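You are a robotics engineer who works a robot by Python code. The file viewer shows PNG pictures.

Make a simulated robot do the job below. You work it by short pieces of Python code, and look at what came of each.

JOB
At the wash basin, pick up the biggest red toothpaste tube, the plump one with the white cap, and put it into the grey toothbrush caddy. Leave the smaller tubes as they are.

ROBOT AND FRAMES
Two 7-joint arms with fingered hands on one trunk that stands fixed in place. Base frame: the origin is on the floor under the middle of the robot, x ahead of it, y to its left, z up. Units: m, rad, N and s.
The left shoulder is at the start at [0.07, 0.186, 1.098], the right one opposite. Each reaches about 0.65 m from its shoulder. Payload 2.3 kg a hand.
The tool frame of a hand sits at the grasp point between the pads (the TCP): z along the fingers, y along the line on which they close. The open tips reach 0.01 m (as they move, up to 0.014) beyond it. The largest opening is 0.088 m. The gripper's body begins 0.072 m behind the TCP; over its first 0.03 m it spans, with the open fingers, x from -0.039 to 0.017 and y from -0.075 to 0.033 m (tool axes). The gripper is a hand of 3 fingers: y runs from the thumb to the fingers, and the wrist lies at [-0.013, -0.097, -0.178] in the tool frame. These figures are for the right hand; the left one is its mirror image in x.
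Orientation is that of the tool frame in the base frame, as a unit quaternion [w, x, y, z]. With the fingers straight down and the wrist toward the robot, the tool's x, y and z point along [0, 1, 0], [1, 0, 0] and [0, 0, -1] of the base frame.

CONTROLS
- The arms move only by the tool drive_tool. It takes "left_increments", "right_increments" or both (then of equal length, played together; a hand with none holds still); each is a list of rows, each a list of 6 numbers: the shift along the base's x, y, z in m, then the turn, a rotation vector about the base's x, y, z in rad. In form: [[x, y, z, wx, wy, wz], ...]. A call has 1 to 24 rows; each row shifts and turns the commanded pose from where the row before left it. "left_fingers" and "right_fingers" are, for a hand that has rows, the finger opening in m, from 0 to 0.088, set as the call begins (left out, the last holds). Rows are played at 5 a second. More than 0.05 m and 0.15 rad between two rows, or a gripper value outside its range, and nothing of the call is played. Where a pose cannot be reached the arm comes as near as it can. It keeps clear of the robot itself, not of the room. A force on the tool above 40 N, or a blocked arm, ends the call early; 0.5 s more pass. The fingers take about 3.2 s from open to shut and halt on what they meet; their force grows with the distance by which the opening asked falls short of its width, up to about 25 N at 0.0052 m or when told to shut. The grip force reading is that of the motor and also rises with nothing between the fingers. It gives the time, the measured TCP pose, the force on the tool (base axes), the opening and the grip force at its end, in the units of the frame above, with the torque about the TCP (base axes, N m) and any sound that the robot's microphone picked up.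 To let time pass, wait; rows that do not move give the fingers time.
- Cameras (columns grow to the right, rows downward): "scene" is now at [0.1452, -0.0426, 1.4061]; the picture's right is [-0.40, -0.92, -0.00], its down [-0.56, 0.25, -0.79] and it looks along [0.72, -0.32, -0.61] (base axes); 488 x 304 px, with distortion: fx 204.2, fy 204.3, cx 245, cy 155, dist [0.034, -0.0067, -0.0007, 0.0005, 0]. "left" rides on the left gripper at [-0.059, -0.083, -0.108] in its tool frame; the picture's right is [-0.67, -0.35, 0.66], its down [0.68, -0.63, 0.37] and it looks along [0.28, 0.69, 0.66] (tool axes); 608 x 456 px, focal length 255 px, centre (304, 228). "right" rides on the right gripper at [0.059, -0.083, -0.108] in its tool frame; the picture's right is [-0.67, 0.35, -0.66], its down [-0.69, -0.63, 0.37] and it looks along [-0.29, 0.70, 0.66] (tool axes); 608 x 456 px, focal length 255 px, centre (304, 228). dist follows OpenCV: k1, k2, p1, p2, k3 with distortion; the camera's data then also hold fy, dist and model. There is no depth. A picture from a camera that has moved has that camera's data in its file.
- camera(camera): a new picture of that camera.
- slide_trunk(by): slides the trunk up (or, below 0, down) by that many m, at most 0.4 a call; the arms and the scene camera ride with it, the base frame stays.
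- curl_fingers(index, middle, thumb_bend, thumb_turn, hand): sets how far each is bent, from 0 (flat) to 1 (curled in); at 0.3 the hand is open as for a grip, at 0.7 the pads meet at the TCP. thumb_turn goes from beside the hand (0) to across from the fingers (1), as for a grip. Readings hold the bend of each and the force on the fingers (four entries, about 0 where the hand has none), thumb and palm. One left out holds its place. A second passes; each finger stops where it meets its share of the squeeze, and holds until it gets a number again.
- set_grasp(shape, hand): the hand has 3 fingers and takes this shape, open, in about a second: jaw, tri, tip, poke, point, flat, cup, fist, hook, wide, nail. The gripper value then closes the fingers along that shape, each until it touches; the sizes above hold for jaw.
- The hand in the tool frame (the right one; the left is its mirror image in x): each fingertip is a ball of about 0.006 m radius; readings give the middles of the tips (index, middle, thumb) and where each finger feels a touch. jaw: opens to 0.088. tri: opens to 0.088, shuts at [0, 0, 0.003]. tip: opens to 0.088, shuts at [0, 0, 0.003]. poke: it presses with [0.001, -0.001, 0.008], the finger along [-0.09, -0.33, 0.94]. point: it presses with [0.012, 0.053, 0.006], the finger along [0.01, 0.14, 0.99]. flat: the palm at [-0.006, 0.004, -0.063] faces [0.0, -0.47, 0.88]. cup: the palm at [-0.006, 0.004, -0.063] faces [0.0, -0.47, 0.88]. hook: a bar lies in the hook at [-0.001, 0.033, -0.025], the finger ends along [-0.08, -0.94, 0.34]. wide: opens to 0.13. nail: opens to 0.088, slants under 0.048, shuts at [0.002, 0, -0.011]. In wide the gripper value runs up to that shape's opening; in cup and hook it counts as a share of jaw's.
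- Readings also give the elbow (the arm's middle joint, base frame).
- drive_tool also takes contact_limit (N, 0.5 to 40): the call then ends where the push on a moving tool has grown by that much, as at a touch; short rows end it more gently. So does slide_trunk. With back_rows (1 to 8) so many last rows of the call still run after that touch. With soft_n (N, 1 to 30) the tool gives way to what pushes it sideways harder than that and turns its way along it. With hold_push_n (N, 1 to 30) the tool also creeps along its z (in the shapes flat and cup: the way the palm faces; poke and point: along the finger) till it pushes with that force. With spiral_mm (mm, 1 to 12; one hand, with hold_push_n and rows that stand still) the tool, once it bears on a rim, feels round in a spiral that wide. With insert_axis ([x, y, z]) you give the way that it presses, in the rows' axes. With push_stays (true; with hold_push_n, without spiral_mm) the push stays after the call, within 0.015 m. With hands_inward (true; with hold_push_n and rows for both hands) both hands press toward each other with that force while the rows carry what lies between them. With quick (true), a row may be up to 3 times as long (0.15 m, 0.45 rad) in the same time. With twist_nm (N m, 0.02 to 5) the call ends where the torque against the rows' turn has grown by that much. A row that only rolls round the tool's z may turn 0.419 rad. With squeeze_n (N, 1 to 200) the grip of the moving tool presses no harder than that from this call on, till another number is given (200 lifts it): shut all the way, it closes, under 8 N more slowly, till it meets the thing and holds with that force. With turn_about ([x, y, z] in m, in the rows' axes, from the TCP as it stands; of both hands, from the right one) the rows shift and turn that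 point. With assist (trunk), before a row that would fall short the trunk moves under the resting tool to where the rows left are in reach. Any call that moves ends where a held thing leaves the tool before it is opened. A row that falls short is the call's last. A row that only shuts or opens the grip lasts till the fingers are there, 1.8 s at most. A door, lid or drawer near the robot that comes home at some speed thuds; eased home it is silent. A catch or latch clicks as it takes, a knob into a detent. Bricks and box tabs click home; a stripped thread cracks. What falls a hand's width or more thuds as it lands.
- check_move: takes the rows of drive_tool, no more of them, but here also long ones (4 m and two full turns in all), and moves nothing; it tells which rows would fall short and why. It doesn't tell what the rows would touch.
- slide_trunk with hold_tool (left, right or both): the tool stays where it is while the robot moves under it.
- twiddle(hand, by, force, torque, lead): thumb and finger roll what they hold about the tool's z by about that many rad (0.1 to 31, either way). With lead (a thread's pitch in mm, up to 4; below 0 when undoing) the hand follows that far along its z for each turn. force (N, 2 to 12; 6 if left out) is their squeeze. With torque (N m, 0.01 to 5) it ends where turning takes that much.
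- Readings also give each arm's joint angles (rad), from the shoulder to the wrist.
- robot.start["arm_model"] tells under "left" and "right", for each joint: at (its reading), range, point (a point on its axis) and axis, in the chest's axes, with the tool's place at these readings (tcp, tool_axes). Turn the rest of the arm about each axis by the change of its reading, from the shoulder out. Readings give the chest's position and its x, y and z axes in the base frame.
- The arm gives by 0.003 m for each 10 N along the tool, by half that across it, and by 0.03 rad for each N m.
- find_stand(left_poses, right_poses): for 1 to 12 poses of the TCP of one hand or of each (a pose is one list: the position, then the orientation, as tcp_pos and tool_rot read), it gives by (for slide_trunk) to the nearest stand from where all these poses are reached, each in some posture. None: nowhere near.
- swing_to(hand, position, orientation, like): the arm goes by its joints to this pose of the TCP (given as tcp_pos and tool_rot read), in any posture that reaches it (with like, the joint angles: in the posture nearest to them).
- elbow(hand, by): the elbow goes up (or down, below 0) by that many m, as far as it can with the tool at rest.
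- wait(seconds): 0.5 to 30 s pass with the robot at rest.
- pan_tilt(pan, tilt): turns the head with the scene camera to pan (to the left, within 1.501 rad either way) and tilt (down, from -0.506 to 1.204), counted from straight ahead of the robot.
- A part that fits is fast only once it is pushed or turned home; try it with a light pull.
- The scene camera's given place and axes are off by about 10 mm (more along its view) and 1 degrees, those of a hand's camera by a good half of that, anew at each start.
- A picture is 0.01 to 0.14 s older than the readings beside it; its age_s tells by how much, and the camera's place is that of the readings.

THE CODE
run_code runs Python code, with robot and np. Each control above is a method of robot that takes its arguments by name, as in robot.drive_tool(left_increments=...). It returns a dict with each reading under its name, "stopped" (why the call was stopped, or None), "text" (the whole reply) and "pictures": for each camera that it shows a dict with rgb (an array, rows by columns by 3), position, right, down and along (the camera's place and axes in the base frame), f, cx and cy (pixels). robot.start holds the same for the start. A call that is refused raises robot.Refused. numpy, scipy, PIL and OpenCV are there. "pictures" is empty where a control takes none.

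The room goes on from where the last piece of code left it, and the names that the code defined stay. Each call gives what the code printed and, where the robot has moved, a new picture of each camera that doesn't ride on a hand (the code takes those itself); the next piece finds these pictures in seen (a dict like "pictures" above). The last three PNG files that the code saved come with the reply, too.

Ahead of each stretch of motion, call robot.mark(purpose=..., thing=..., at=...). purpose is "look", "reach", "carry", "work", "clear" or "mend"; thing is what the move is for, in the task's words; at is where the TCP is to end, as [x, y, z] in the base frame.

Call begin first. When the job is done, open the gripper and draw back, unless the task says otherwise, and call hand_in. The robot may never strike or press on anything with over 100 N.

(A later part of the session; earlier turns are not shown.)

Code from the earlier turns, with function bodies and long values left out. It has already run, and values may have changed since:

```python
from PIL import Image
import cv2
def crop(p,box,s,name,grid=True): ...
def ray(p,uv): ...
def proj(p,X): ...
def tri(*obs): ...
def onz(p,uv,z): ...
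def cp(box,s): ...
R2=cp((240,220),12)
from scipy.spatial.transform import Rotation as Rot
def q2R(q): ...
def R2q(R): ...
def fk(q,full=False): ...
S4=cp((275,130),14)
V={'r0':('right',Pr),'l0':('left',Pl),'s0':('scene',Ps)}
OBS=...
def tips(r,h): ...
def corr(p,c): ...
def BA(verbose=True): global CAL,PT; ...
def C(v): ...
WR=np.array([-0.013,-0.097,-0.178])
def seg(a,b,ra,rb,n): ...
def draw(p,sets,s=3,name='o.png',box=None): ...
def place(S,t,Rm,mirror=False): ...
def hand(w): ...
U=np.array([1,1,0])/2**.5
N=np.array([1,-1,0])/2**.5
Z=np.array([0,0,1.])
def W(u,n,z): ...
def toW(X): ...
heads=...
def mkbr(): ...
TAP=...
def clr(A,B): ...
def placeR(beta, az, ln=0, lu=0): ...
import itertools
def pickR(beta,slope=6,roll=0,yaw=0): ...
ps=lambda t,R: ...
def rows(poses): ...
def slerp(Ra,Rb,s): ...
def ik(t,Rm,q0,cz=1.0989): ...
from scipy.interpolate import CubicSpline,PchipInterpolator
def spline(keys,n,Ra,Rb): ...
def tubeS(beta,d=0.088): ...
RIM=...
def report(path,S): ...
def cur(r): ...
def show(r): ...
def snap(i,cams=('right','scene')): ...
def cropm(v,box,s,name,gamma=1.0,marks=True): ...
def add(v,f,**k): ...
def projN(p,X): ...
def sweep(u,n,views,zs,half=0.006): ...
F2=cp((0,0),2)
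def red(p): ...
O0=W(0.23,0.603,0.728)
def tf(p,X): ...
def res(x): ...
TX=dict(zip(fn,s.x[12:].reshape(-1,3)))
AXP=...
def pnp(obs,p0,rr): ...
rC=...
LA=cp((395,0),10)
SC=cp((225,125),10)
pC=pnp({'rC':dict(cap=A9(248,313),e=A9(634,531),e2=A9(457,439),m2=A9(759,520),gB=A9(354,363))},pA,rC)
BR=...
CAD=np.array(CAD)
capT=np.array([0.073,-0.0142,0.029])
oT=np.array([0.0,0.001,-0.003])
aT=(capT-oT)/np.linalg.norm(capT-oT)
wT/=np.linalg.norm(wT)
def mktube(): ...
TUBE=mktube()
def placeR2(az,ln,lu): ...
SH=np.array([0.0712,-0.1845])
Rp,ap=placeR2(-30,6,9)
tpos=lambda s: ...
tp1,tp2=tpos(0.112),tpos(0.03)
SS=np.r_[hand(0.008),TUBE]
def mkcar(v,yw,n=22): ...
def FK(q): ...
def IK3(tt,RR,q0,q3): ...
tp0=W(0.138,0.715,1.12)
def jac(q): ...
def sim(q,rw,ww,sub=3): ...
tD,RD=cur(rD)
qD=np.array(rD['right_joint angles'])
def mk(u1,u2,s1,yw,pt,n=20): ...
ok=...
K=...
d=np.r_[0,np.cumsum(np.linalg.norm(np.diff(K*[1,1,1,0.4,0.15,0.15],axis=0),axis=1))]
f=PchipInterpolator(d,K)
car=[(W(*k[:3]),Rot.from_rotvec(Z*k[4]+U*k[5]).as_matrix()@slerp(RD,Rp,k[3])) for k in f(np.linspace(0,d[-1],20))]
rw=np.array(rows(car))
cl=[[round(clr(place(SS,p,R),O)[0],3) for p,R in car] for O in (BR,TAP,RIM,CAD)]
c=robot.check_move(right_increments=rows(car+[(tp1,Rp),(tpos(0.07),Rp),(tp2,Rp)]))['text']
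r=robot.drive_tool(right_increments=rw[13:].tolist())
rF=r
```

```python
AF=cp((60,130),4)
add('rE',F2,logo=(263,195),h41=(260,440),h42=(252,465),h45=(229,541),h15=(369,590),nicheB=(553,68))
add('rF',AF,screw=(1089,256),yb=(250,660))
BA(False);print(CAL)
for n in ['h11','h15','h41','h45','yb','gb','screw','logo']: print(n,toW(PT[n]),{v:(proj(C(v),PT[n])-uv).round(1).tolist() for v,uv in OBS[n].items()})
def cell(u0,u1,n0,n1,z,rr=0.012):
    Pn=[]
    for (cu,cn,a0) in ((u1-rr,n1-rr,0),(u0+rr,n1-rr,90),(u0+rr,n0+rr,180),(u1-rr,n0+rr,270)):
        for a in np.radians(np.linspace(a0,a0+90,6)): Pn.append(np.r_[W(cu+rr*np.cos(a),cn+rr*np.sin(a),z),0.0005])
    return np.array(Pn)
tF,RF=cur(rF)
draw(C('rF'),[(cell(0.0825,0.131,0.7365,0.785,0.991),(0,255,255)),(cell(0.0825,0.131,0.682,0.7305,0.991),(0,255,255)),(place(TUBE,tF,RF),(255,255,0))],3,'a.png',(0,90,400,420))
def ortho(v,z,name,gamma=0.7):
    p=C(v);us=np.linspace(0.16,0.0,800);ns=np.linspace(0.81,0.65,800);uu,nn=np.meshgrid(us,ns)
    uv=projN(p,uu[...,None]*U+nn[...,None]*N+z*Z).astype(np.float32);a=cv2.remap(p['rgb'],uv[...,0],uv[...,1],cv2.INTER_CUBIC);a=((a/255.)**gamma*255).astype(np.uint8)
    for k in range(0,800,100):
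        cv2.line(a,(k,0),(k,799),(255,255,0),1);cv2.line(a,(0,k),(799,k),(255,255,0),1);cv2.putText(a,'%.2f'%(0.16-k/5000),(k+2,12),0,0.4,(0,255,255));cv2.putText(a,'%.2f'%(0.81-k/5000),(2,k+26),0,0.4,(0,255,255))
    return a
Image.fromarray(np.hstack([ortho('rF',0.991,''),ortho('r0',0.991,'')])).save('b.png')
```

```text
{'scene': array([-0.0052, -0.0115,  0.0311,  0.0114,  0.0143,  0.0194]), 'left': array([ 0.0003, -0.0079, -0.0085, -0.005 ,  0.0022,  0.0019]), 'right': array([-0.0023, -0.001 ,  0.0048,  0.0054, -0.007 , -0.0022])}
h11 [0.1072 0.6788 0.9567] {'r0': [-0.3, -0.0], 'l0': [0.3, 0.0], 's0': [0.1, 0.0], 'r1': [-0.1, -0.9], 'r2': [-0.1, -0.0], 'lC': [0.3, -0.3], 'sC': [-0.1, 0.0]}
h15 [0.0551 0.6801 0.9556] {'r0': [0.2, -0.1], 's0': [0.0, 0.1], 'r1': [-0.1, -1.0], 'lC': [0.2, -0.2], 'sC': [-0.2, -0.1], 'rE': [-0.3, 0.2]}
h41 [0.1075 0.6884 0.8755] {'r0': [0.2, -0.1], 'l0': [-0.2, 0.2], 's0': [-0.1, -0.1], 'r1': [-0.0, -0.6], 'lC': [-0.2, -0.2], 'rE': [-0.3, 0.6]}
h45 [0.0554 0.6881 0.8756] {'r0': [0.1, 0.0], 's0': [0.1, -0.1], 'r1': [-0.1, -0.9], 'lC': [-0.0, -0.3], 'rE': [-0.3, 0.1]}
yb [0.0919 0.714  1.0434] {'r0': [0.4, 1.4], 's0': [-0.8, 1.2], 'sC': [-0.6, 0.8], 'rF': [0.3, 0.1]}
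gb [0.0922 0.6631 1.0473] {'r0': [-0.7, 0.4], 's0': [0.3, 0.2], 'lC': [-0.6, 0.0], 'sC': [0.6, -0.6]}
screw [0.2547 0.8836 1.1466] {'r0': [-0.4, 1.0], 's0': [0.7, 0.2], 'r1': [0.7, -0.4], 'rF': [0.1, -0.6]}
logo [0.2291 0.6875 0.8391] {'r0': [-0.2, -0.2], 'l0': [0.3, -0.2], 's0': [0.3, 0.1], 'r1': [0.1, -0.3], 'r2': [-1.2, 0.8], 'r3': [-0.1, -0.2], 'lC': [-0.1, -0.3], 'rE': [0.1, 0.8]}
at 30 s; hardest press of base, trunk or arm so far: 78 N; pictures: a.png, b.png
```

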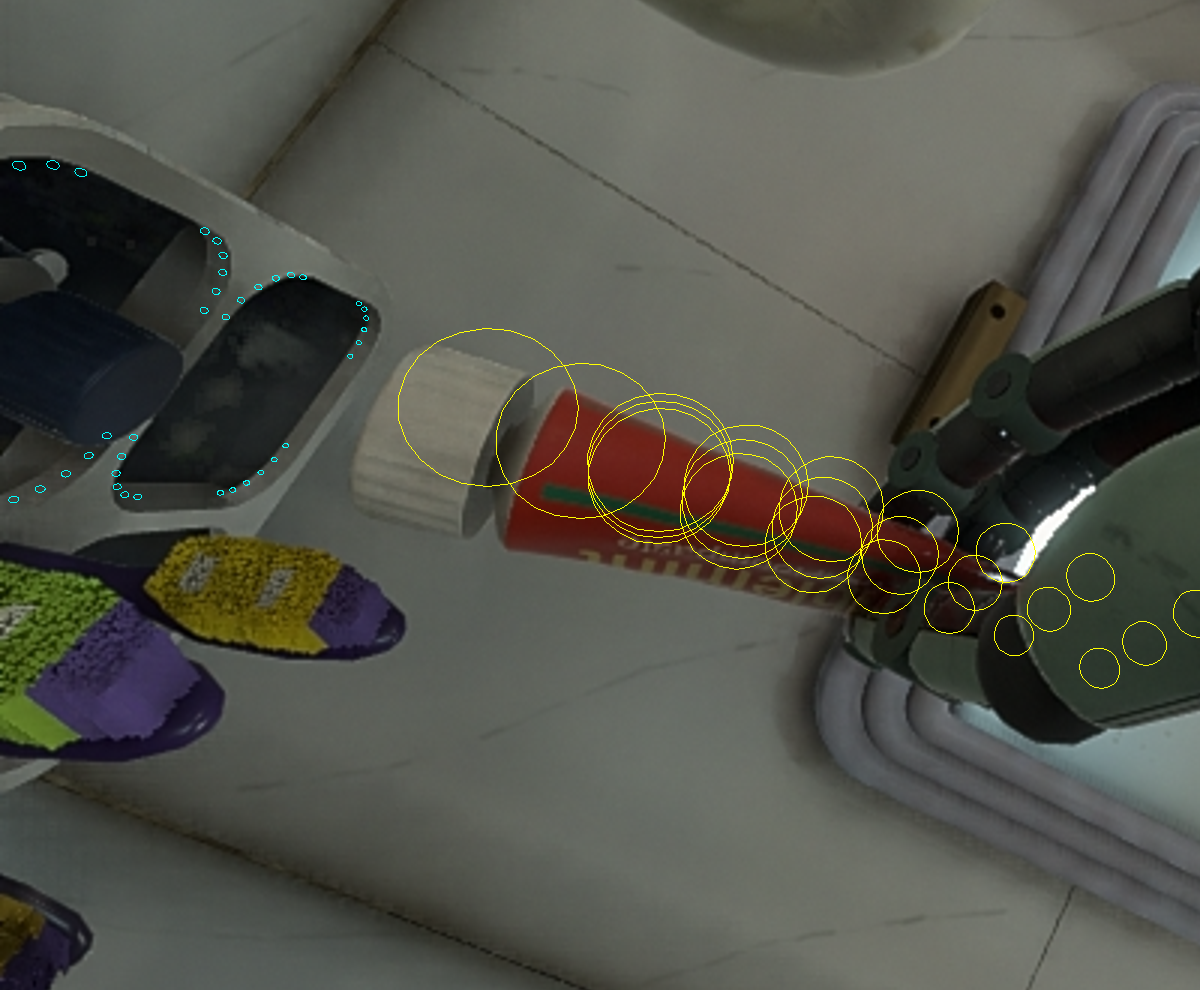

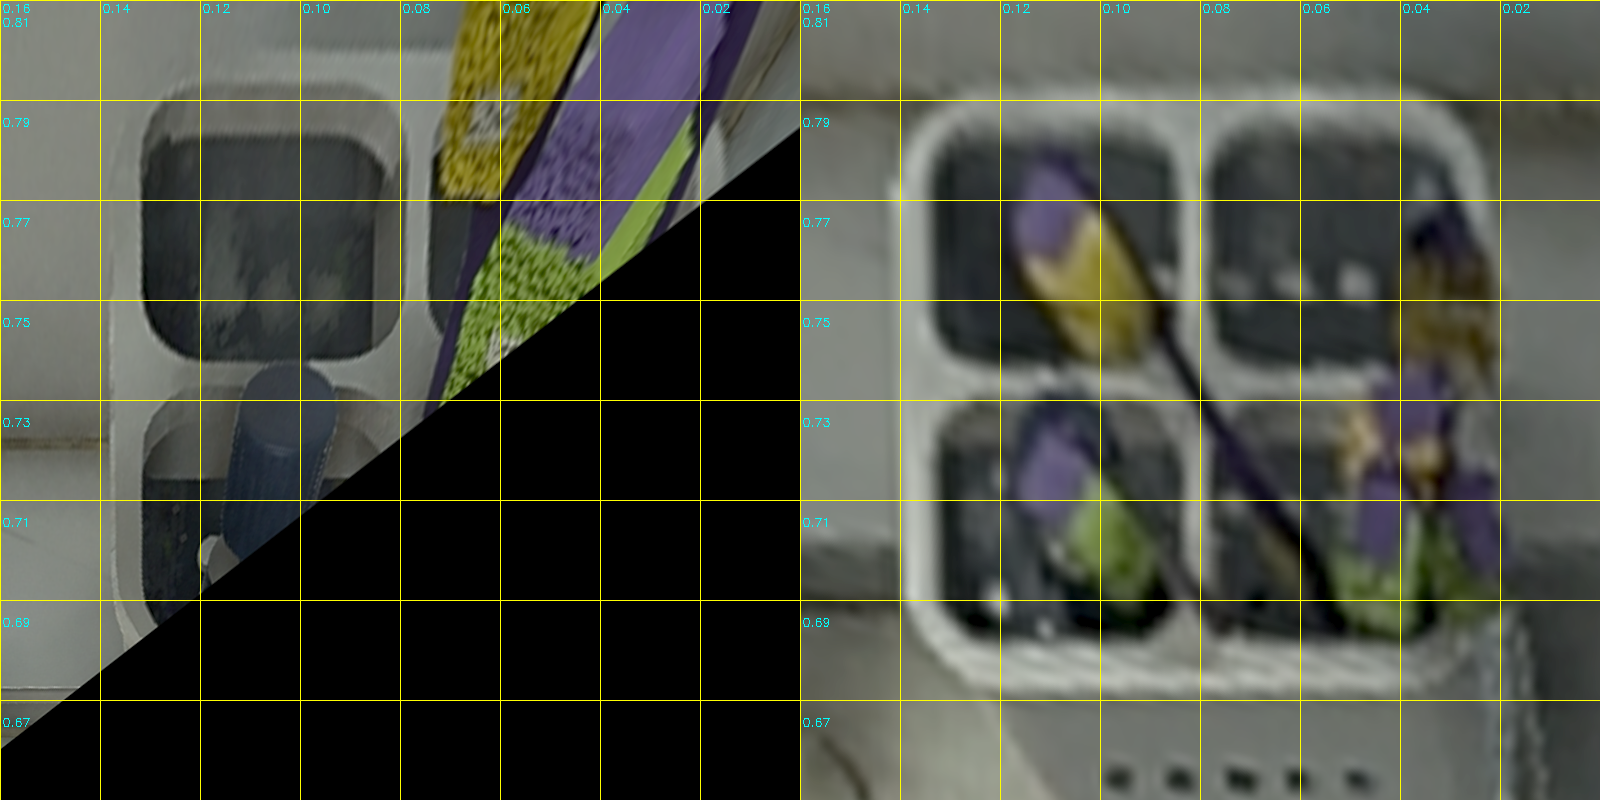

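```python
SF=cp((255,85),10);TX['cB']=np.array(AXP['cB'])
pF=pnp({'rF':dict(cap=AF(352,428),e=AF(783,617),e2=AF(597,563),gB=AF(483,495)),'sF':dict(cF=SF(486,63),cB=SF(395,114))},np.r_[tF-O0,Rot.from_matrix(RF@cur(rC)[1].T@Rot.from_rotvec(pC[3:]).as_matrix()).as_rotvec()],rF)
def inhand(p,rr):
    global capT,oT,aT,wT,TUBE
    t,Rm=cur(rr);g=lambda X:Rm.T@(tf(p,X)-t)
    capT=g(AXP['cap']);oT=g(AXP['ax23']*0.27+AXP['ax215']*0.73);aT=(capT-oT)/np.linalg.norm(capT-oT)
    wT=g(AXP['cB'])-g(AXP['cF']);wT-=aT*(wT@aT);wT/=np.linalg.norm(wT);TUBE=mktube();print(capT,oT,aT,wT)
inhand(pF,rF)
F3=cp((0,90),3)
print('yb tip',[ (toW(X),e) for X,e in [tri((C('rF'),F3(395,630)),(C('r0'),R2(828,290)),(C('s0'),S4(467,168)),(C('sC'),SC(860,97)))]])
print('yb bristle',[ (toW(X),e) for X,e in [tri((C('rF'),F3(245,590)),(C('r0'),R2(760,358)),(C('s0'),S4(453,250)),(C('sC'),SC(850,158)),(C('lC'),LA(405,75)))]])
print('gb tip',[ (toW(X),e) for X,e in [tri((C('rF'),F3(210,707)),(C('r0'),R2(610,290)),(C('sC'),SC(828,195)),(C('lC'),LA(495,45)))]])
```

```text
cost 1.6508558570670564 [-114.8895  -11.7921  128.7216]
   cap [0.1203 0.7125 1.0387] [ 0.0736 -0.0251  0.0261]
   ax23 [0.137  0.7163 1.1066] [ 0.0113 -0.0012  0.0047]
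   ax215 [0.1406 0.7171 1.1213] [-0.0022  0.0039  0.0002]
   ax20 [0.1441 0.718  1.136 ] [-0.0157  0.009  -0.0044]
   front215 [0.135  0.7339 1.1219] [-0.0064  0.0083  0.0168]
   back215 [0.1468 0.7    1.1206] [ 0.0023 -0.0002 -0.0171]
   cF [0.1379 0.7412 1.1659] [-0.0492  0.0197  0.0109]
   cB [0.1524 0.701  1.1634] [-0.0379  0.01   -0.0291]
[ 0.0736 -0.0251  0.0261] [0.0015 0.0025 0.0014] [ 0.8894 -0.3407  0.3049] [ 0.2406 -0.2184 -0.9457]
yb tip [(array([0.0919, 0.714 , 1.0495]), [[3.6, 1.3], [0.5, 0.8], [-0.4, 0.4], [-0.4, 0.1]])]
yb bristle [(array([0.0897, 0.7162, 1.0272]), [[5.4, -3.9], [-0.1, -0.3], [0.2, 0.3], [0.1, 0.1], [1.1, -1.1]])]
gb tip [(array([0.0931, 0.666 , 1.0479]), [[-1.7, 3.7], [-0.4, 0.5], [0.4, -0.7], [-1.1, 2.2]])]
at 30 s; hardest press of base, trunk or arm so far: 78 N; pictures: none, as the robot has not moved
```

```python
heads[0]=W(0.094,0.714,1.048);heads[1]=W(0.094,0.666,1.046);BR=mkbr()
BR=np.r_[BR,[np.r_[W(0.093,0.708,1.04),0.008],np.r_[W(0.09,0.712,1.027),0.008],np.r_[heads[1]+W(0,-0.008,-0.008),0.009],np.r_[W(0.105,0.722,0.99),0.010]]]
CAD[:,:3]+=W(0.001,-0.001,0.002)
out=[];H0=hand(0.02)
for az,ln,lu in itertools.product(range(-45,-14,5),(0,3,6),(6,10,14,18)):
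    Rm,a=placeR2(az,ln,lu);c0=W(0.114,0.757,0.99);best=None;cm=1;ct=1
    for s in np.arange(0.11,0.018,-0.004):
        t=c0-a*s-Rm@oT;H=place(H0,t,Rm);c,i=clr(H,BR);rr=np.linalg.norm((t+Rm@WR)[:2]-SH);cm=min(c,cm);ct=min(ct,clr(place(TUBE,t,Rm),CAD)[0])
        if c<0.007 or rr>0.436 or clr(H,TAP)[0]<0.012:break
        best=(round(s,3),az,ln,lu,round(cm,3),round(rr,3),round(clr(H,TAP)[0],3),round(clr(H,CAD)[0],3),round(ct,4),round(np.linalg.norm(Rot.from_matrix(Rm@RF.T).as_rotvec()),2))
    if best and best[0]<0.06: out.append(best)
out.sort()
for o in out[:50]:print(*o)
```

```text
0.026 -30 0 10 0.009 0.427 0.032 0.014 0.0045 0.1
0.026 -25 0 10 0.008 0.419 0.037 0.014 0.0045 0.1
0.026 -25 0 14 0.009 0.421 0.033 0.014 0.0042 0.07
0.026 -25 3 14 0.007 0.417 0.034 0.012 0.0042 0.11
0.03 -35 3 6 0.008 0.432 0.027 0.016 0.0046 0.22
0.03 -30 3 10 0.009 0.424 0.032 0.015 0.0045 0.13
0.03 -30 6 10 0.008 0.421 0.033 0.012 0.0045 0.18
0.03 -25 6 14 0.009 0.415 0.033 0.012 0.0042 0.16
0.03 -20 0 18 0.007 0.418 0.032 0.017 0.0039 0.16
0.038 -20 0 14 0.007 0.417 0.033 0.026 0.0042 0.14
0.038 -20 3 14 0.007 0.413 0.034 0.025 0.0042 0.17
0.05 -15 0 18 0.008 0.417 0.028 0.036 0.0039 0.24
0.05 -15 3 18 0.008 0.412 0.03 0.036 0.0039 0.25
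0.05 -15 6 18 0.007 0.408 0.031 0.034 0.0038 0.28
at 30 s; hardest press of base, trunk or arm so far: 78 N; pictures: none, as the robot has not moved
```

```python
Rp,ap=placeR2(-29,2,12);c0=W(0.113,0.758,0.99)
tpos=lambda s:c0-ap*s-Rp@oT
tp1,tp2=tpos(0.102),tpos(0.028);SS=np.r_[hand(0.008),TUBE]
pa=spline([[*toW(tF),0],[0.139,0.742,1.108,0.7],[*toW(tp1),1]],4,RF,Rp)
report(pa+[(tpos(s),Rp) for s in (0.08,0.06,0.04,0.028)],SS)
c=robot.check_move(right_increments=rows(pa+[(tpos(s),Rp) for s in (0.08,0.06,0.04,0.028)]))['text'];print(c)
assert 'every row' in c
robot.mark(purpose='carry',thing='biggest red toothpaste tube',at=tp2.tolist())
r=robot.drive_tool(right_increments=rows(pa));show(r);snap('G',('right','scene'));rG=r
tG,RG=cur(r);print(toW(tG-tp1))
draw(C('rG'),[(cell(0.083,0.133,0.734,0.785,0.994),(0,255,255)),(place(TUBE[:1],tG,RG),(255,255,0))],3,'a.png',(0,110,400,440))
Image.fromarray(ortho('rG',0.994,'')).save('b.png')
```

```text
[0.138 0.715 1.119] wr [0.143 0.516 1.162] 0.403 [0.006, 0.041, 0.035, 0.155]
[0.139 0.725 1.117] wr [0.144 0.526 1.156] 0.412 [0.01, 0.037, 0.031, 0.152]
[0.139 0.735 1.113] wr [0.145 0.535 1.147] 0.419 [0.018, 0.033, 0.026, 0.147]
[0.139 0.744 1.106] wr [0.145 0.543 1.136] 0.426 [0.024, 0.029, 0.022, 0.14]
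[0.132 0.752 1.091] wr [0.139 0.551 1.116] 0.43 [0.019, 0.022, 0.011, 0.126]
[0.128 0.753 1.069] wr [0.134 0.551 1.095] 0.428 [0.013, 0.016, 0.006, 0.105]
[0.124 0.754 1.05 ] wr [0.13  0.552 1.075] 0.426 [0.014, 0.018, 0.006, 0.086]
[0.12  0.754 1.03 ] wr [0.126 0.553 1.056] 0.425 [0.013, 0.026, 0.006, 0.067]
[0.117 0.755 1.019] wr [0.123 0.553 1.044] 0.424 [0.011, 0.033, 0.006, 0.057]
every row is in reach
right fingertips at the last pose, as now bent (base frame): [[0.623, -0.45, 1.011], [0.624, -0.453, 1.029], [0.607, -0.455, 1.017]]
stopped None t 31.7 W [0.1315 0.7531 1.0932]
  right_tcp_pos [0.6255, -0.4396, 1.0932]
  right_wrist_force [0.6, 0.7, -0.4]
  right_moment [-0.01, 0.02, 0.01]
  right_gripper_width 0.0055
  right_grasp_force 14.0
  right_finger forces [10.2, 3.1, 0.0, 0.0, 13.1, 0.0]
  right_fingertips [[0.0026, 0.0074, 0.0023], [-0.0091, 0.0061, 0.0019], [0.0014, -0.01, 0.0014]]
  right_joint angles [2.049, 0.183, -0.22, 0.744, 1.15, 0.463, -2.286]
  right_elbow [0.2787, -0.2297, 1.1566]
  chest position [0.0051, -0.0027, 1.0706]
[-0.001   0.0011  0.0023]
at 32 s; hardest press of base, trunk or arm so far: 78 N; pictures: scene, a.png, b.png
```

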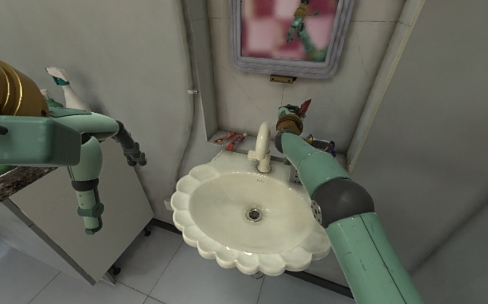

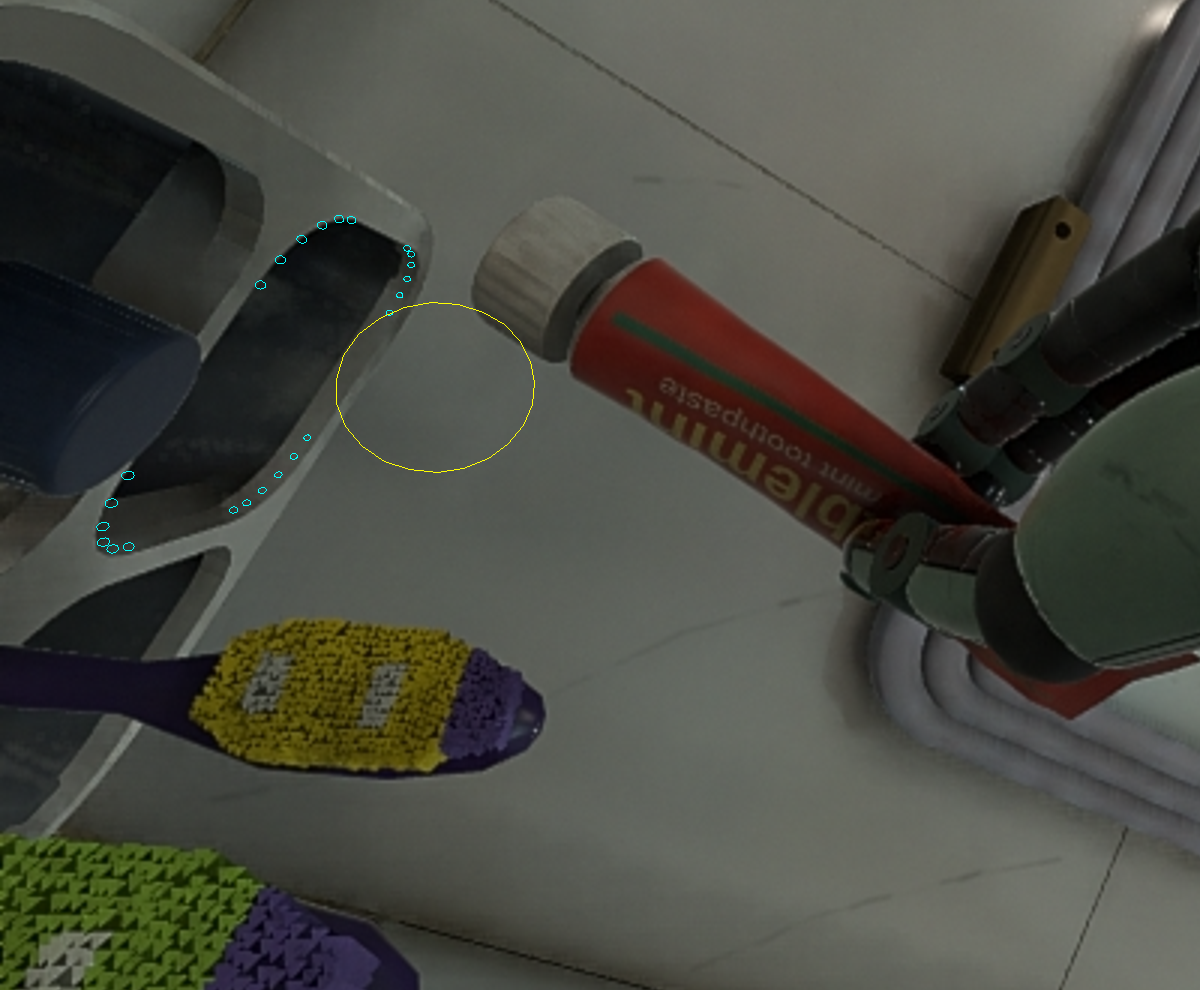

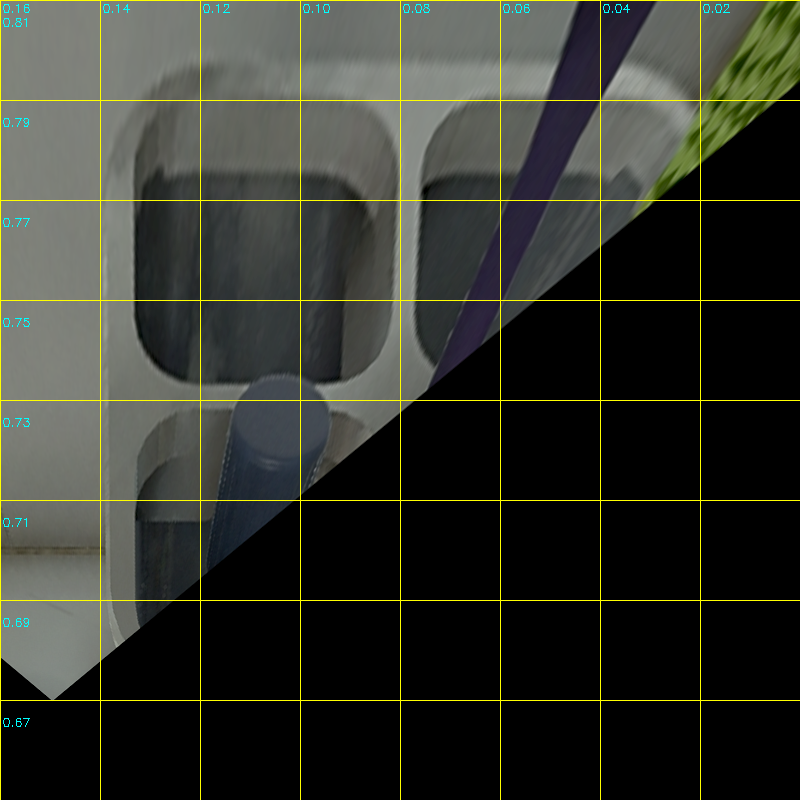

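```python
G3=cp((0,110),3)
cropm('sG',(265,85,345,185),10,'c.png',0.8,marks=False)
rr=robot.camera(camera='right');print(rr['text']);V['rH']=('right',rr['pictures']['right'])
snap('H',('left',))
cropm('rH',(0,110,400,440),3,'a.png',0.7,marks=False)
cropm('lH',(340,0,520,120),6,'b.png',0.8,marks=False)
pG=pnp({'rG':dict(cap=G3(557,278),e=G3(783,484),e2=G3(673,386),gB=G3(614,317),cF=G3(1071,718))},np.r_[pF[:3]+tG-tF,pF[3:]],rG)
```

```text
taken


cost 3.423672851085314 [-137.4182  -43.2569  103.1414]
   cap [0.1406 0.7724 1.017 ] [0.075  0.0033 0.0248]
   ax23 [0.1341 0.7529 1.084 ] [0.0096 0.0004 0.0001]
   ax215 [0.1326 0.7488 1.0985] [-0.0046 -0.0003 -0.0052]
   ax20 [0.1312 0.7446 1.1129] [-0.0188 -0.001  -0.0105]
   front215 [0.1233 0.7634 1.102 ] [-0.011   0.0003  0.0113]
   back215 [0.1426 0.7339 1.095 ] [ 0.002  -0.0005 -0.0222]
   cF [0.1106 0.7543 1.1439] [-0.0543 -0.007   0.0027]
   cB [0.1343 0.7199 1.135 ] [-0.0381 -0.0072 -0.0368]
at 32 s; hardest press of base, trunk or arm so far: 78 N; pictures: c.png, a.png, b.png
```

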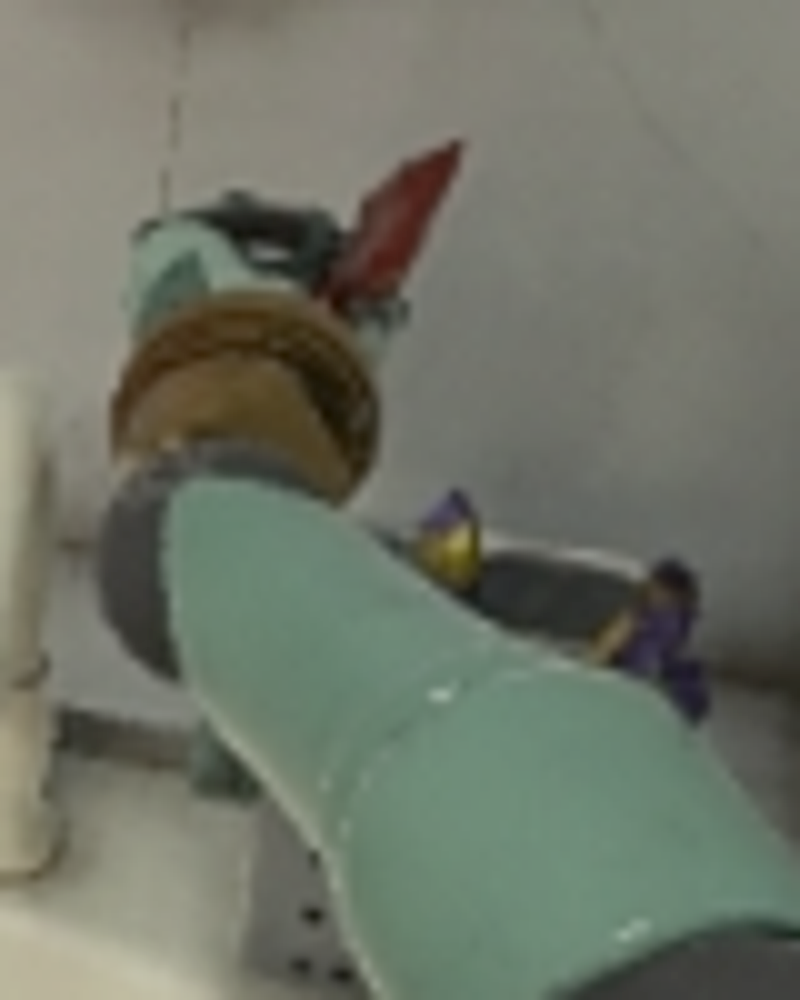

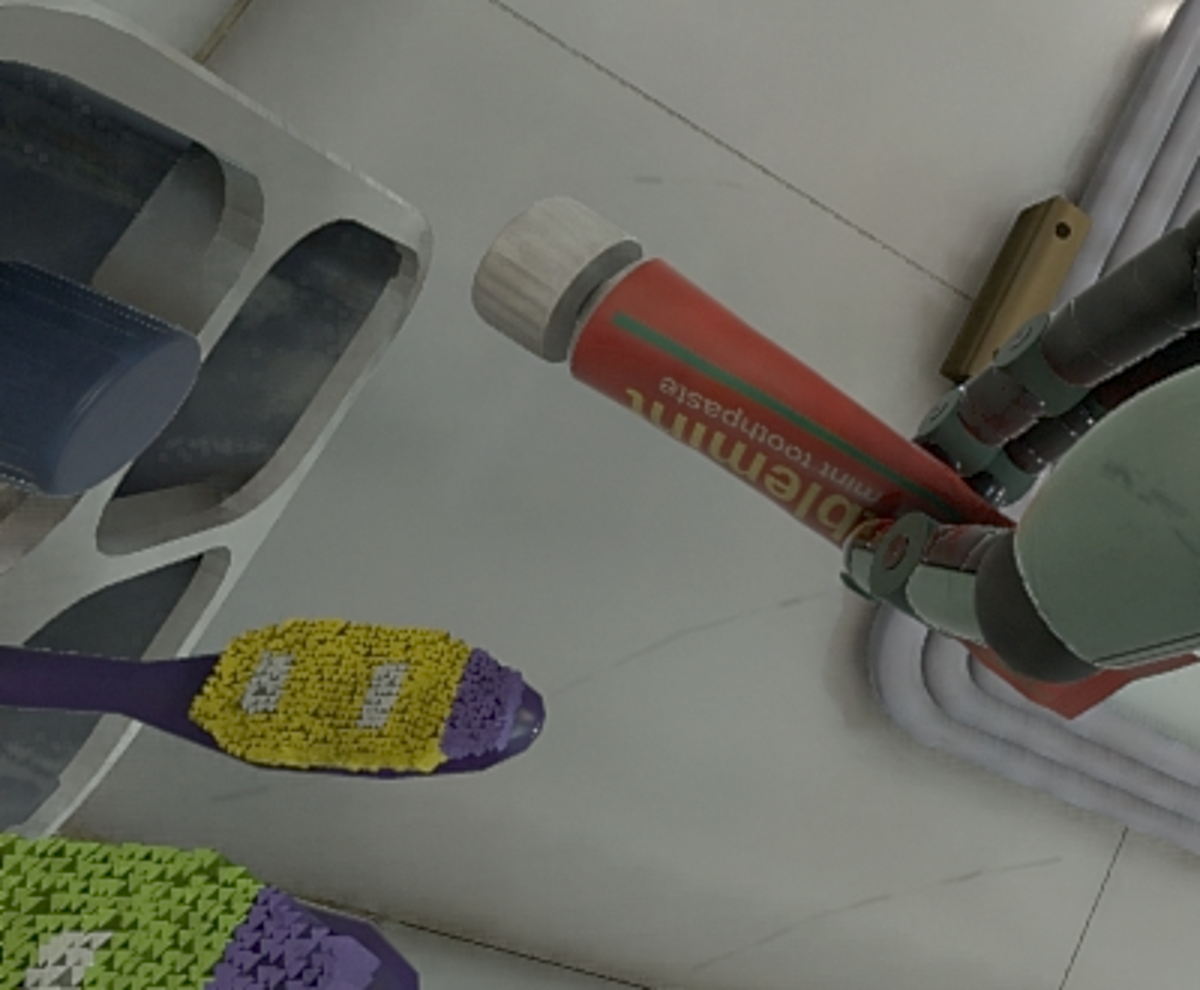

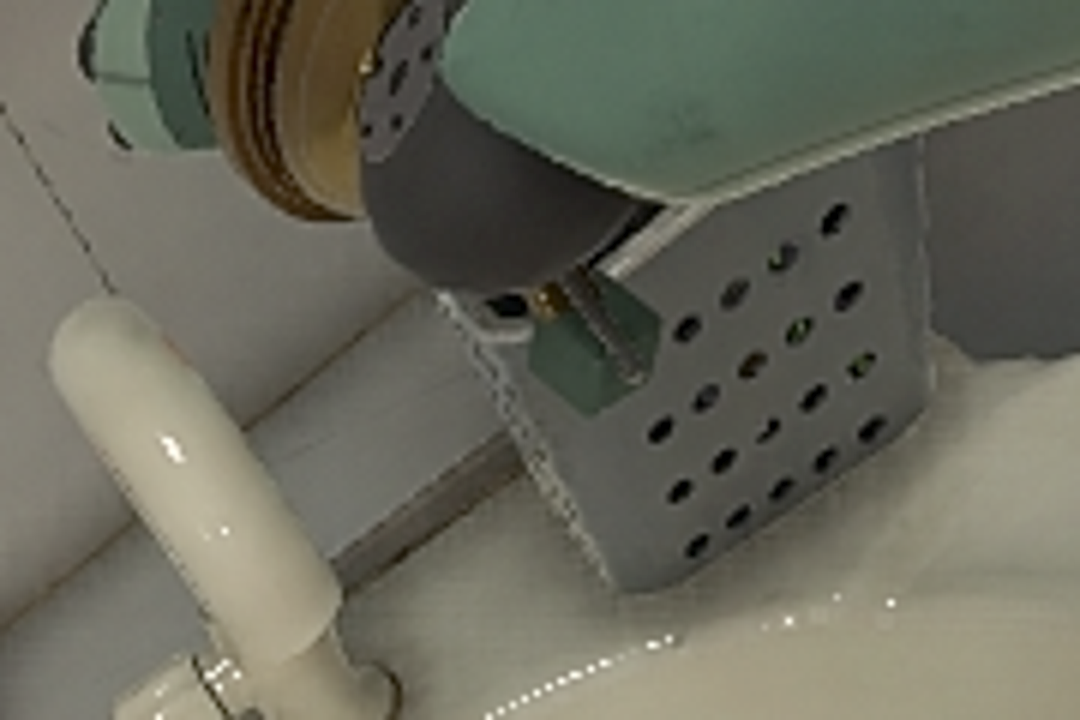

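```python
SG=cp((265,85),10)
pG=pnp({'rG':dict(cap=G3(557,278),e=G3(783,484),e2=G3(673,386),gB=G3(614,317),cF=G3(1071,718)),'sG':dict(cF=SG(466,140))},pG,rG)
X,e=tri((C('rG'),G3(535,715)),(C('rF'),F3(398,630)),(C('r0'),R2(828,290)),(C('sC'),SC(860,97)));print('yb tip',toW(X),e)
X,e=tri((C('rG'),G3(385,695)),(C('rF'),F3(272,588)));print('yb white',toW(X),e)
X,e=tri((C('rG'),G3(265,684)),(C('rF'),F3(198,574)));print('yb white',toW(X),e)
inhand(pG,rG);capG=capT.copy();TUBEG=TUBE.copy()
capT=capG+[0,-0.007,0];aT=(capT-oT)/np.linalg.norm(capT-oT);TUBE=mktube()
out=[];H0=hand(0.02)
for az,ln,lu in itertools.product(range(-45,-14,5),(0,4,8),(0,4,8,12)):
    Rm,a=placeR2(az,ln,lu);c0=W(0.113,0.758,0.99);best=None;cm=1;ct=1;cp_=1
    for s in np.arange(0.11,0.018,-0.004):
        t=c0-a*s-Rm@oT;H=place(H0,t,Rm);c,i=clr(H,BR);rr=np.linalg.norm((t+Rm@WR)[:2]-SH);cm=min(c,cm);ct=min(ct,clr(place(TUBE,t,Rm),CAD)[0]);cp_=min(cp_,clr(H,TAP)[0])
        if c<0.005 or rr>0.436 or cp_<0.010:break
        best=(round(s,3),az,ln,lu,round(cm,3),round(rr,3),round(cp_,3),round(clr(H,CAD)[0],3),round(ct,4),round(np.linalg.norm(Rot.from_matrix(Rm@RG.T).as_rotvec()),2),toW(t).round(3))
    if best and best[0]<0.06: out.append(best)
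out.sort(key=lambda o:o[:4])
for o in out[:50]:print(*o)
```

```text
cost 4.024839743467813 [-137.4276  -43.411   103.0829]
   cap [0.1406 0.7725 1.017 ] [0.0751 0.0033 0.0249]
   ax23 [0.1341 0.7529 1.0839] [0.0096 0.0003 0.    ]
   ax215 [0.1326 0.7487 1.0984] [-0.0045 -0.0004 -0.0053]
   ax20 [0.1312 0.7445 1.1129] [-0.0187 -0.001  -0.0105]
   front215 [0.1233 0.7633 1.1019] [-0.011   0.0002  0.0112]
   back215 [0.1427 0.7339 1.0949] [ 0.002  -0.0005 -0.0223]
   cF [0.1106 0.7542 1.1438] [-0.0542 -0.0071  0.0026]
   cB [0.1343 0.7197 1.1349] [-0.038  -0.0073 -0.0369]
yb tip [0.0923 0.7156 1.0479] [[1.9, 3.1], [1.3, -1.9], [0.4, 0.8], [-0.6, 0.3]]
yb white [0.0923 0.7086 1.0321] [[-2.3, 2.0], [1.8, -1.1]]
yb white [0.0885 0.7116 1.0218] [[-1.8, 1.3], [1.3, -0.6]]
[0.0751 0.0033 0.0249] [-0.0007 -0.0002 -0.0038] [0.9343 0.0426 0.354 ] [ 0.3545 -0.004  -0.9351]
0.022 -30 4 8 0.005 0.433 0.02 0.006 0.0033 0.24 [0.114 0.76  1.01 ]
0.022 -30 8 12 0.005 0.43 0.013 0.004 -0.0007 0.26 [0.116 0.758 1.01 ]
0.026 -30 8 8 0.005 0.428 0.02 0.01 0.0002 0.2 [0.115 0.758 1.014]
0.026 -25 8 12 0.005 0.423 0.018 0.008 0.0005 0.3 [0.117 0.758 1.014]
0.03 -35 8 8 0.007 0.436 0.016 0.014 0.002 0.19 [0.115 0.757 1.018]
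0.03 -25 4 12 0.006 0.429 0.018 0.012 0.0053 0.33 [0.118 0.759 1.018]
0.058 -20 4 12 0.006 0.425 0.023 0.039 0.0053 0.38 [0.124 0.757 1.045]
at 32 s; hardest press of base, trunk or arm so far: 78 N; pictures: none, as the robot has not moved
```

```python
H=place(hand(0.008),tG,RG)
draw(C('lH'),[(H[-22:],(0,255,255)),(TAP,(255,255,0))],6,'a.png',(320,0,500,140))
draw(C('sG'),[(H[-32:],(0,255,255)),(TAP,(255,255,0))],10,'b.png',(245,85,345,185))
draw(C('rE'),[(TAP,(255,255,0))],4,'c.png',(140,50,400,200))
Rp,ap=placeR2(-31,5,9);c0=W(0.113,0.758,0.99);tpos=lambda s:c0-ap*s-Rp@oT
for s in (0.1,0.08,0.06,0.04,0.028):
    H=place(hand(0.008),tpos(s),Rp);c,i=clr(H,TAP);cb,j=clr(H,BR)
    print(s,toW(tpos(s)),'tap',round(c,3),toW(H[i[0],:3]),toW(TAP[i[1],:3]),'br',round(cb,3),j[0],'cap now',toW(tpos(s)+Rp@capG),'cap mean',toW(tpos(s)+Rp@(capG+[0,-0.015,0])))
```

```text
0.1 [0.1268 0.7525 1.0869] tap 0.022 [0.1815 0.7058 1.0911] [0.2227 0.6953 1.068 ] br 0.037 3 cap now [0.1219 0.76   1.0083] cap mean [0.1091 0.7522 1.009 ]
0.08 [0.1237 0.7542 1.0672] tap 0.018 [0.1783 0.7007 1.0779] [0.2227 0.6953 1.068 ] br 0.022 3 cap now [0.1188 0.7618 0.9886] cap mean [0.106  0.7539 0.9893]
0.06 [0.1206 0.756  1.0476] tap 0.021 [0.1752 0.7024 1.0582] [0.2233 0.7092 1.0621] br 0.012 4 cap now [0.1157 0.7635 0.9689] cap mean [0.1029 0.7556 0.9696]
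0.04 [0.1174 0.7577 1.0279] tap 0.026 [0.1699 0.71   1.0679] [0.2233 0.7092 1.0621] br 0.011 5 cap now [0.1126 0.7652 0.9493] cap mean [0.0998 0.7574 0.9499]
0.028 [0.1156 0.7587 1.0161] tap 0.028 [0.1681 0.7111 1.0561] [0.2233 0.7092 1.0621] br 0.01 43 cap now [0.1107 0.7662 0.9374] cap mean [0.0979 0.7584 0.9381]
at 32 s; hardest press of base, trunk or arm so far: 78 N; pictures: a.png, b.png, c.png
```

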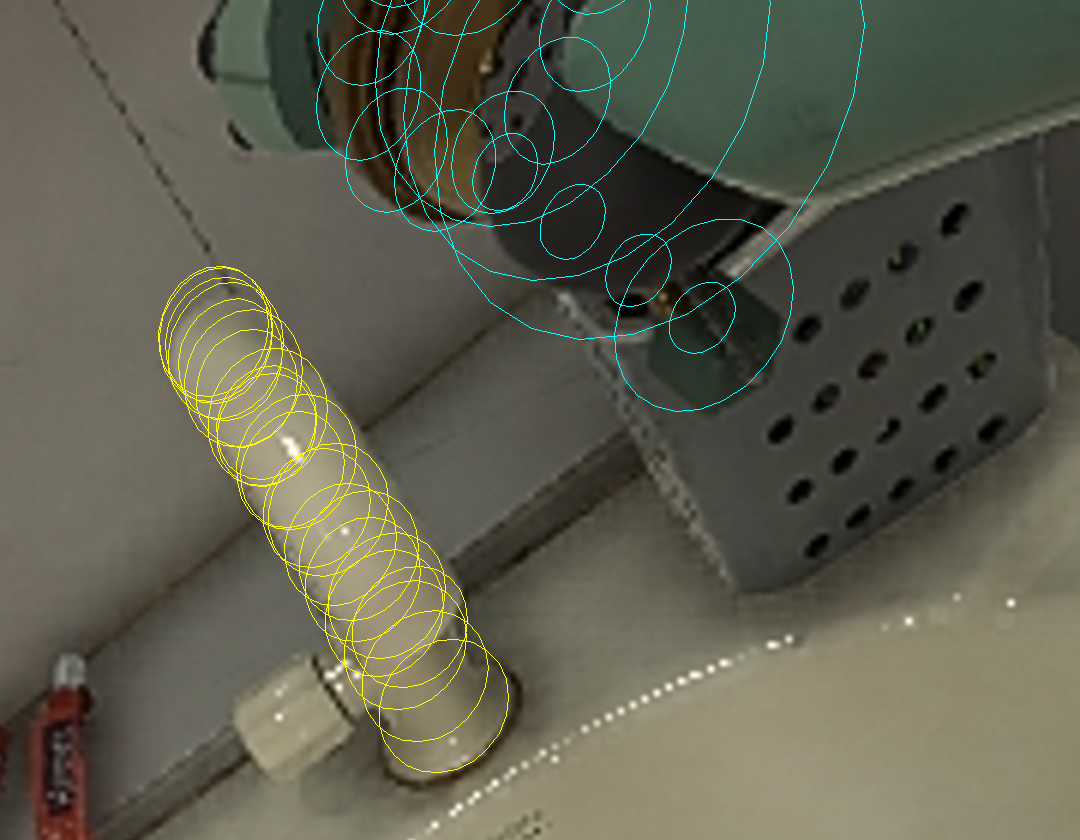

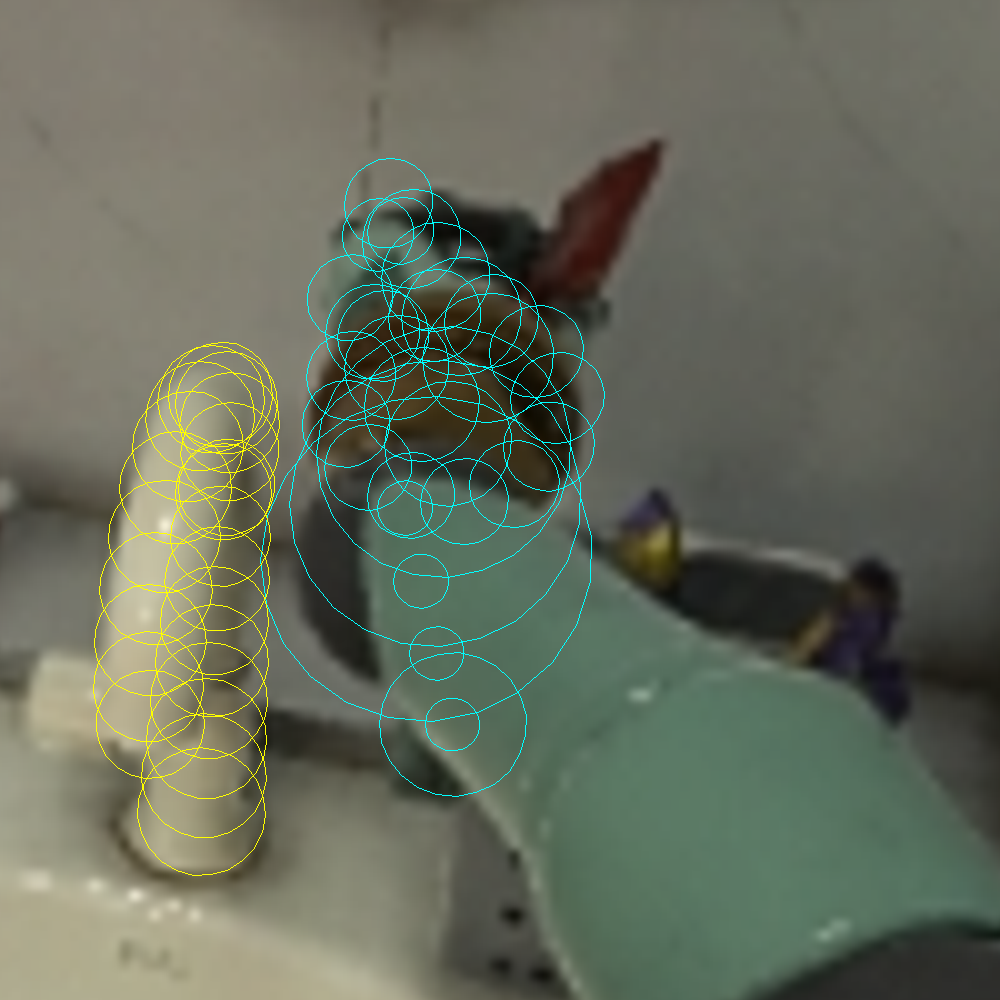

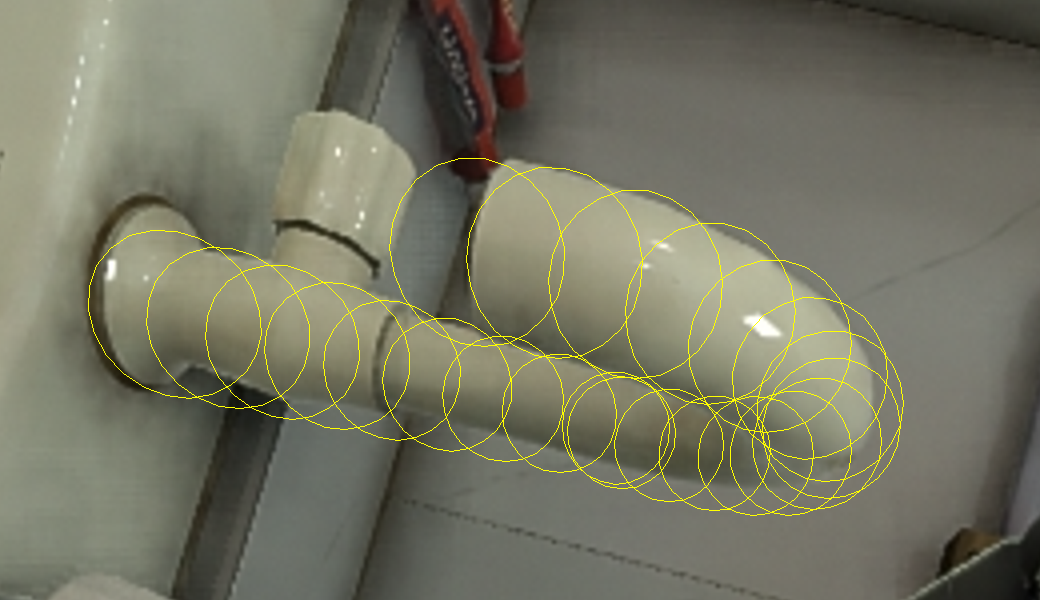

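```python
tp1=tpos(0.104)-U*0.003
pa=spline([[*toW(tG),0],[*toW(tp1),1]],3,RG,Rp)
c=robot.check_move(right_increments=rows(pa+[(tpos(s),Rp) for s in (0.08,0.06,0.04,0.028)]))['text'];print(c)
assert 'every row' in c
robot.mark(purpose='carry',thing='biggest red toothpaste tube',at=tpos(0.028).tolist())
r=robot.drive_tool(right_increments=rows(pa),squeeze_n=9);show(r);snap('I',('right','scene'));rI=r
tI,RI=cur(r);print(toW(tI-tp1),r['pictures'].keys())
draw(C('rI'),[(cell(0.083,0.133,0.734,0.785,0.994),(0,255,255)),(place(TUBEG[:1],tI,RI),(255,255,0))],3,'a.png',(0,110,400,440))
```

```text
every row is in reach
right fingertips at the last pose, as now bent (base frame): [[0.627, -0.453, 1.012], [0.625, -0.455, 1.023], [0.609, -0.456, 1.013]]
stopped None t 33.2 W [0.1245 0.7503 1.089 ]
  right_tcp_pos [0.6186, -0.4425, 1.089]
  right_wrist_force [0.0, 0.1, -0.3]
  right_moment [0.04, 0.0, -0.01]
  right_gripper_width 0.005
  right_grasp_force 8.6
  right_finger forces [6.2, 2.6, 0.1, 0.1, 8.3, 0.0]
  right_fingertips [[0.0064, 0.0059, 0.003], [-0.0086, 0.0081, 0.0025], [-0.0015, -0.012, 0.0032]]
  right_joint angles [2.079, 0.248, -0.065, 0.674, 1.538, 0.443, -2.986]
  right_elbow [0.2769, -0.2435, 1.1585]
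  chest position [0.0051, -0.0028, 1.0706]
[ 0.0001 -0.0019 -0.0019] dict_keys([])
at 33 s; hardest press of base, trunk or arm so far: 78 N; pictures: scene, a.png
```

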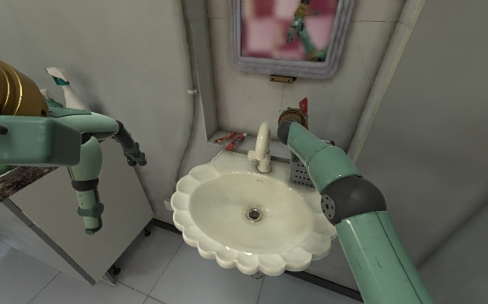

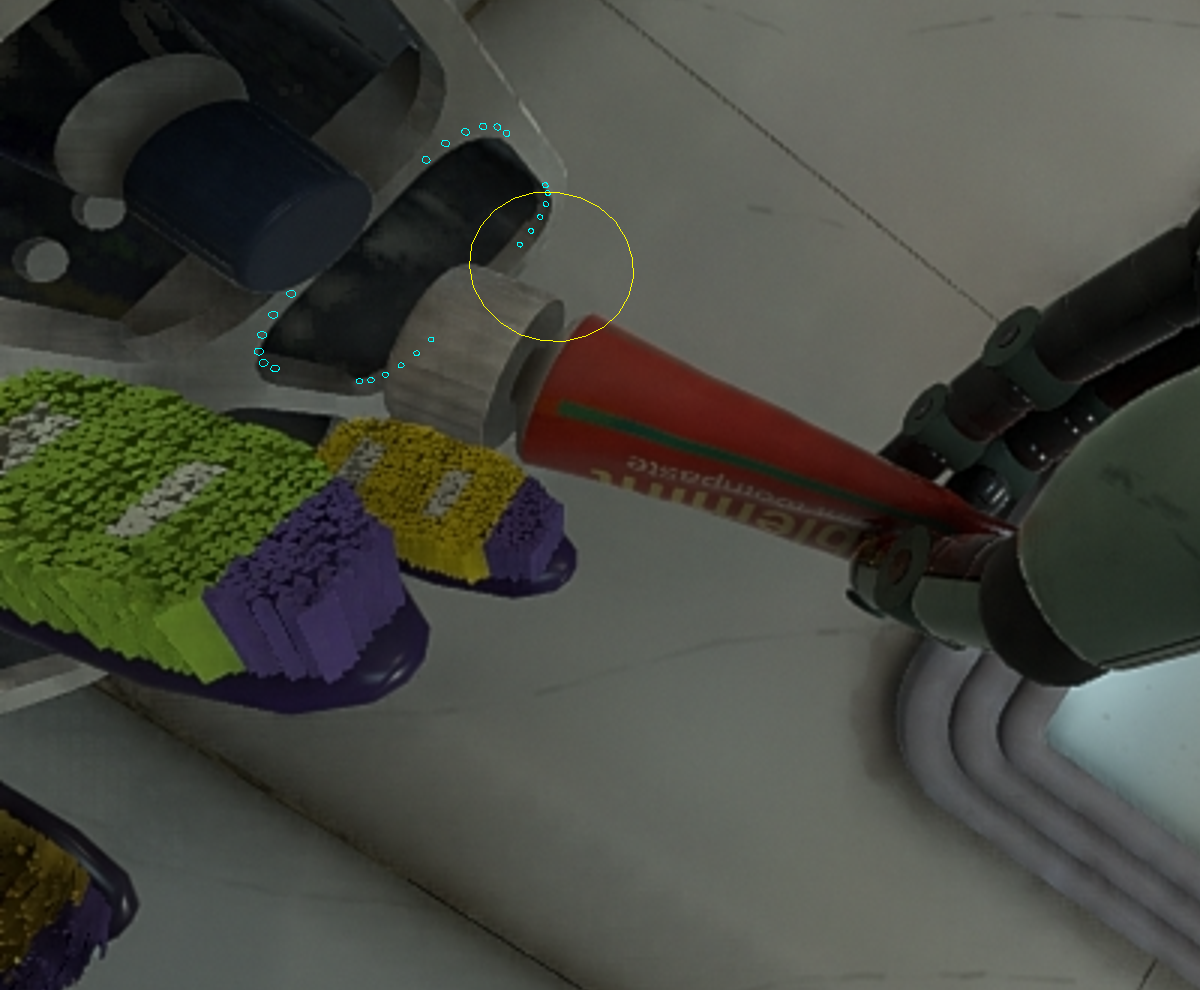

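```python
pI=pnp({'rI':dict(cap=G3(474,358),e=G3(768,512),e2=G3(642,465),gB=G3(558,408))},np.r_[pF[:3]+tI-tF,pF[3:]],rI)
cropm('sI',(265,85,345,185),10,'c.png',0.8,marks=False)
snap('J',('right',));cropm('rJ',(0,110,400,440),3,'a.png',0.7,marks=False)
Image.fromarray(ortho('rI',0.995,'')).save('b.png')
```

```text
cost 3.1385619992581555 [-110.1638   -8.5767  134.9713]
   cap [0.1005 0.7523 1.0124] [ 0.0725 -0.0173  0.0297]
   ax23 [0.1233 0.7565 1.0785] [0.009  0.0024 0.0079]
   ax215 [0.1281 0.7574 1.0928] [-0.0048  0.0067  0.0032]
   ax20 [0.133  0.7584 1.1071] [-0.0185  0.011  -0.0014]
   front215 [0.1233 0.7744 1.0936] [-0.0091  0.0115  0.0197]
   back215 [0.1335 0.74   1.092 ] [-0.0002  0.0021 -0.0138]
   cF [0.1304 0.7823 1.137 ] [-0.0525  0.0205  0.0138]
   cB [0.1429 0.7415 1.1341] [-0.0409  0.0098 -0.026 ]
at 33 s; hardest press of base, trunk or arm so far: 78 N; pictures: c.png, a.png, b.png
```

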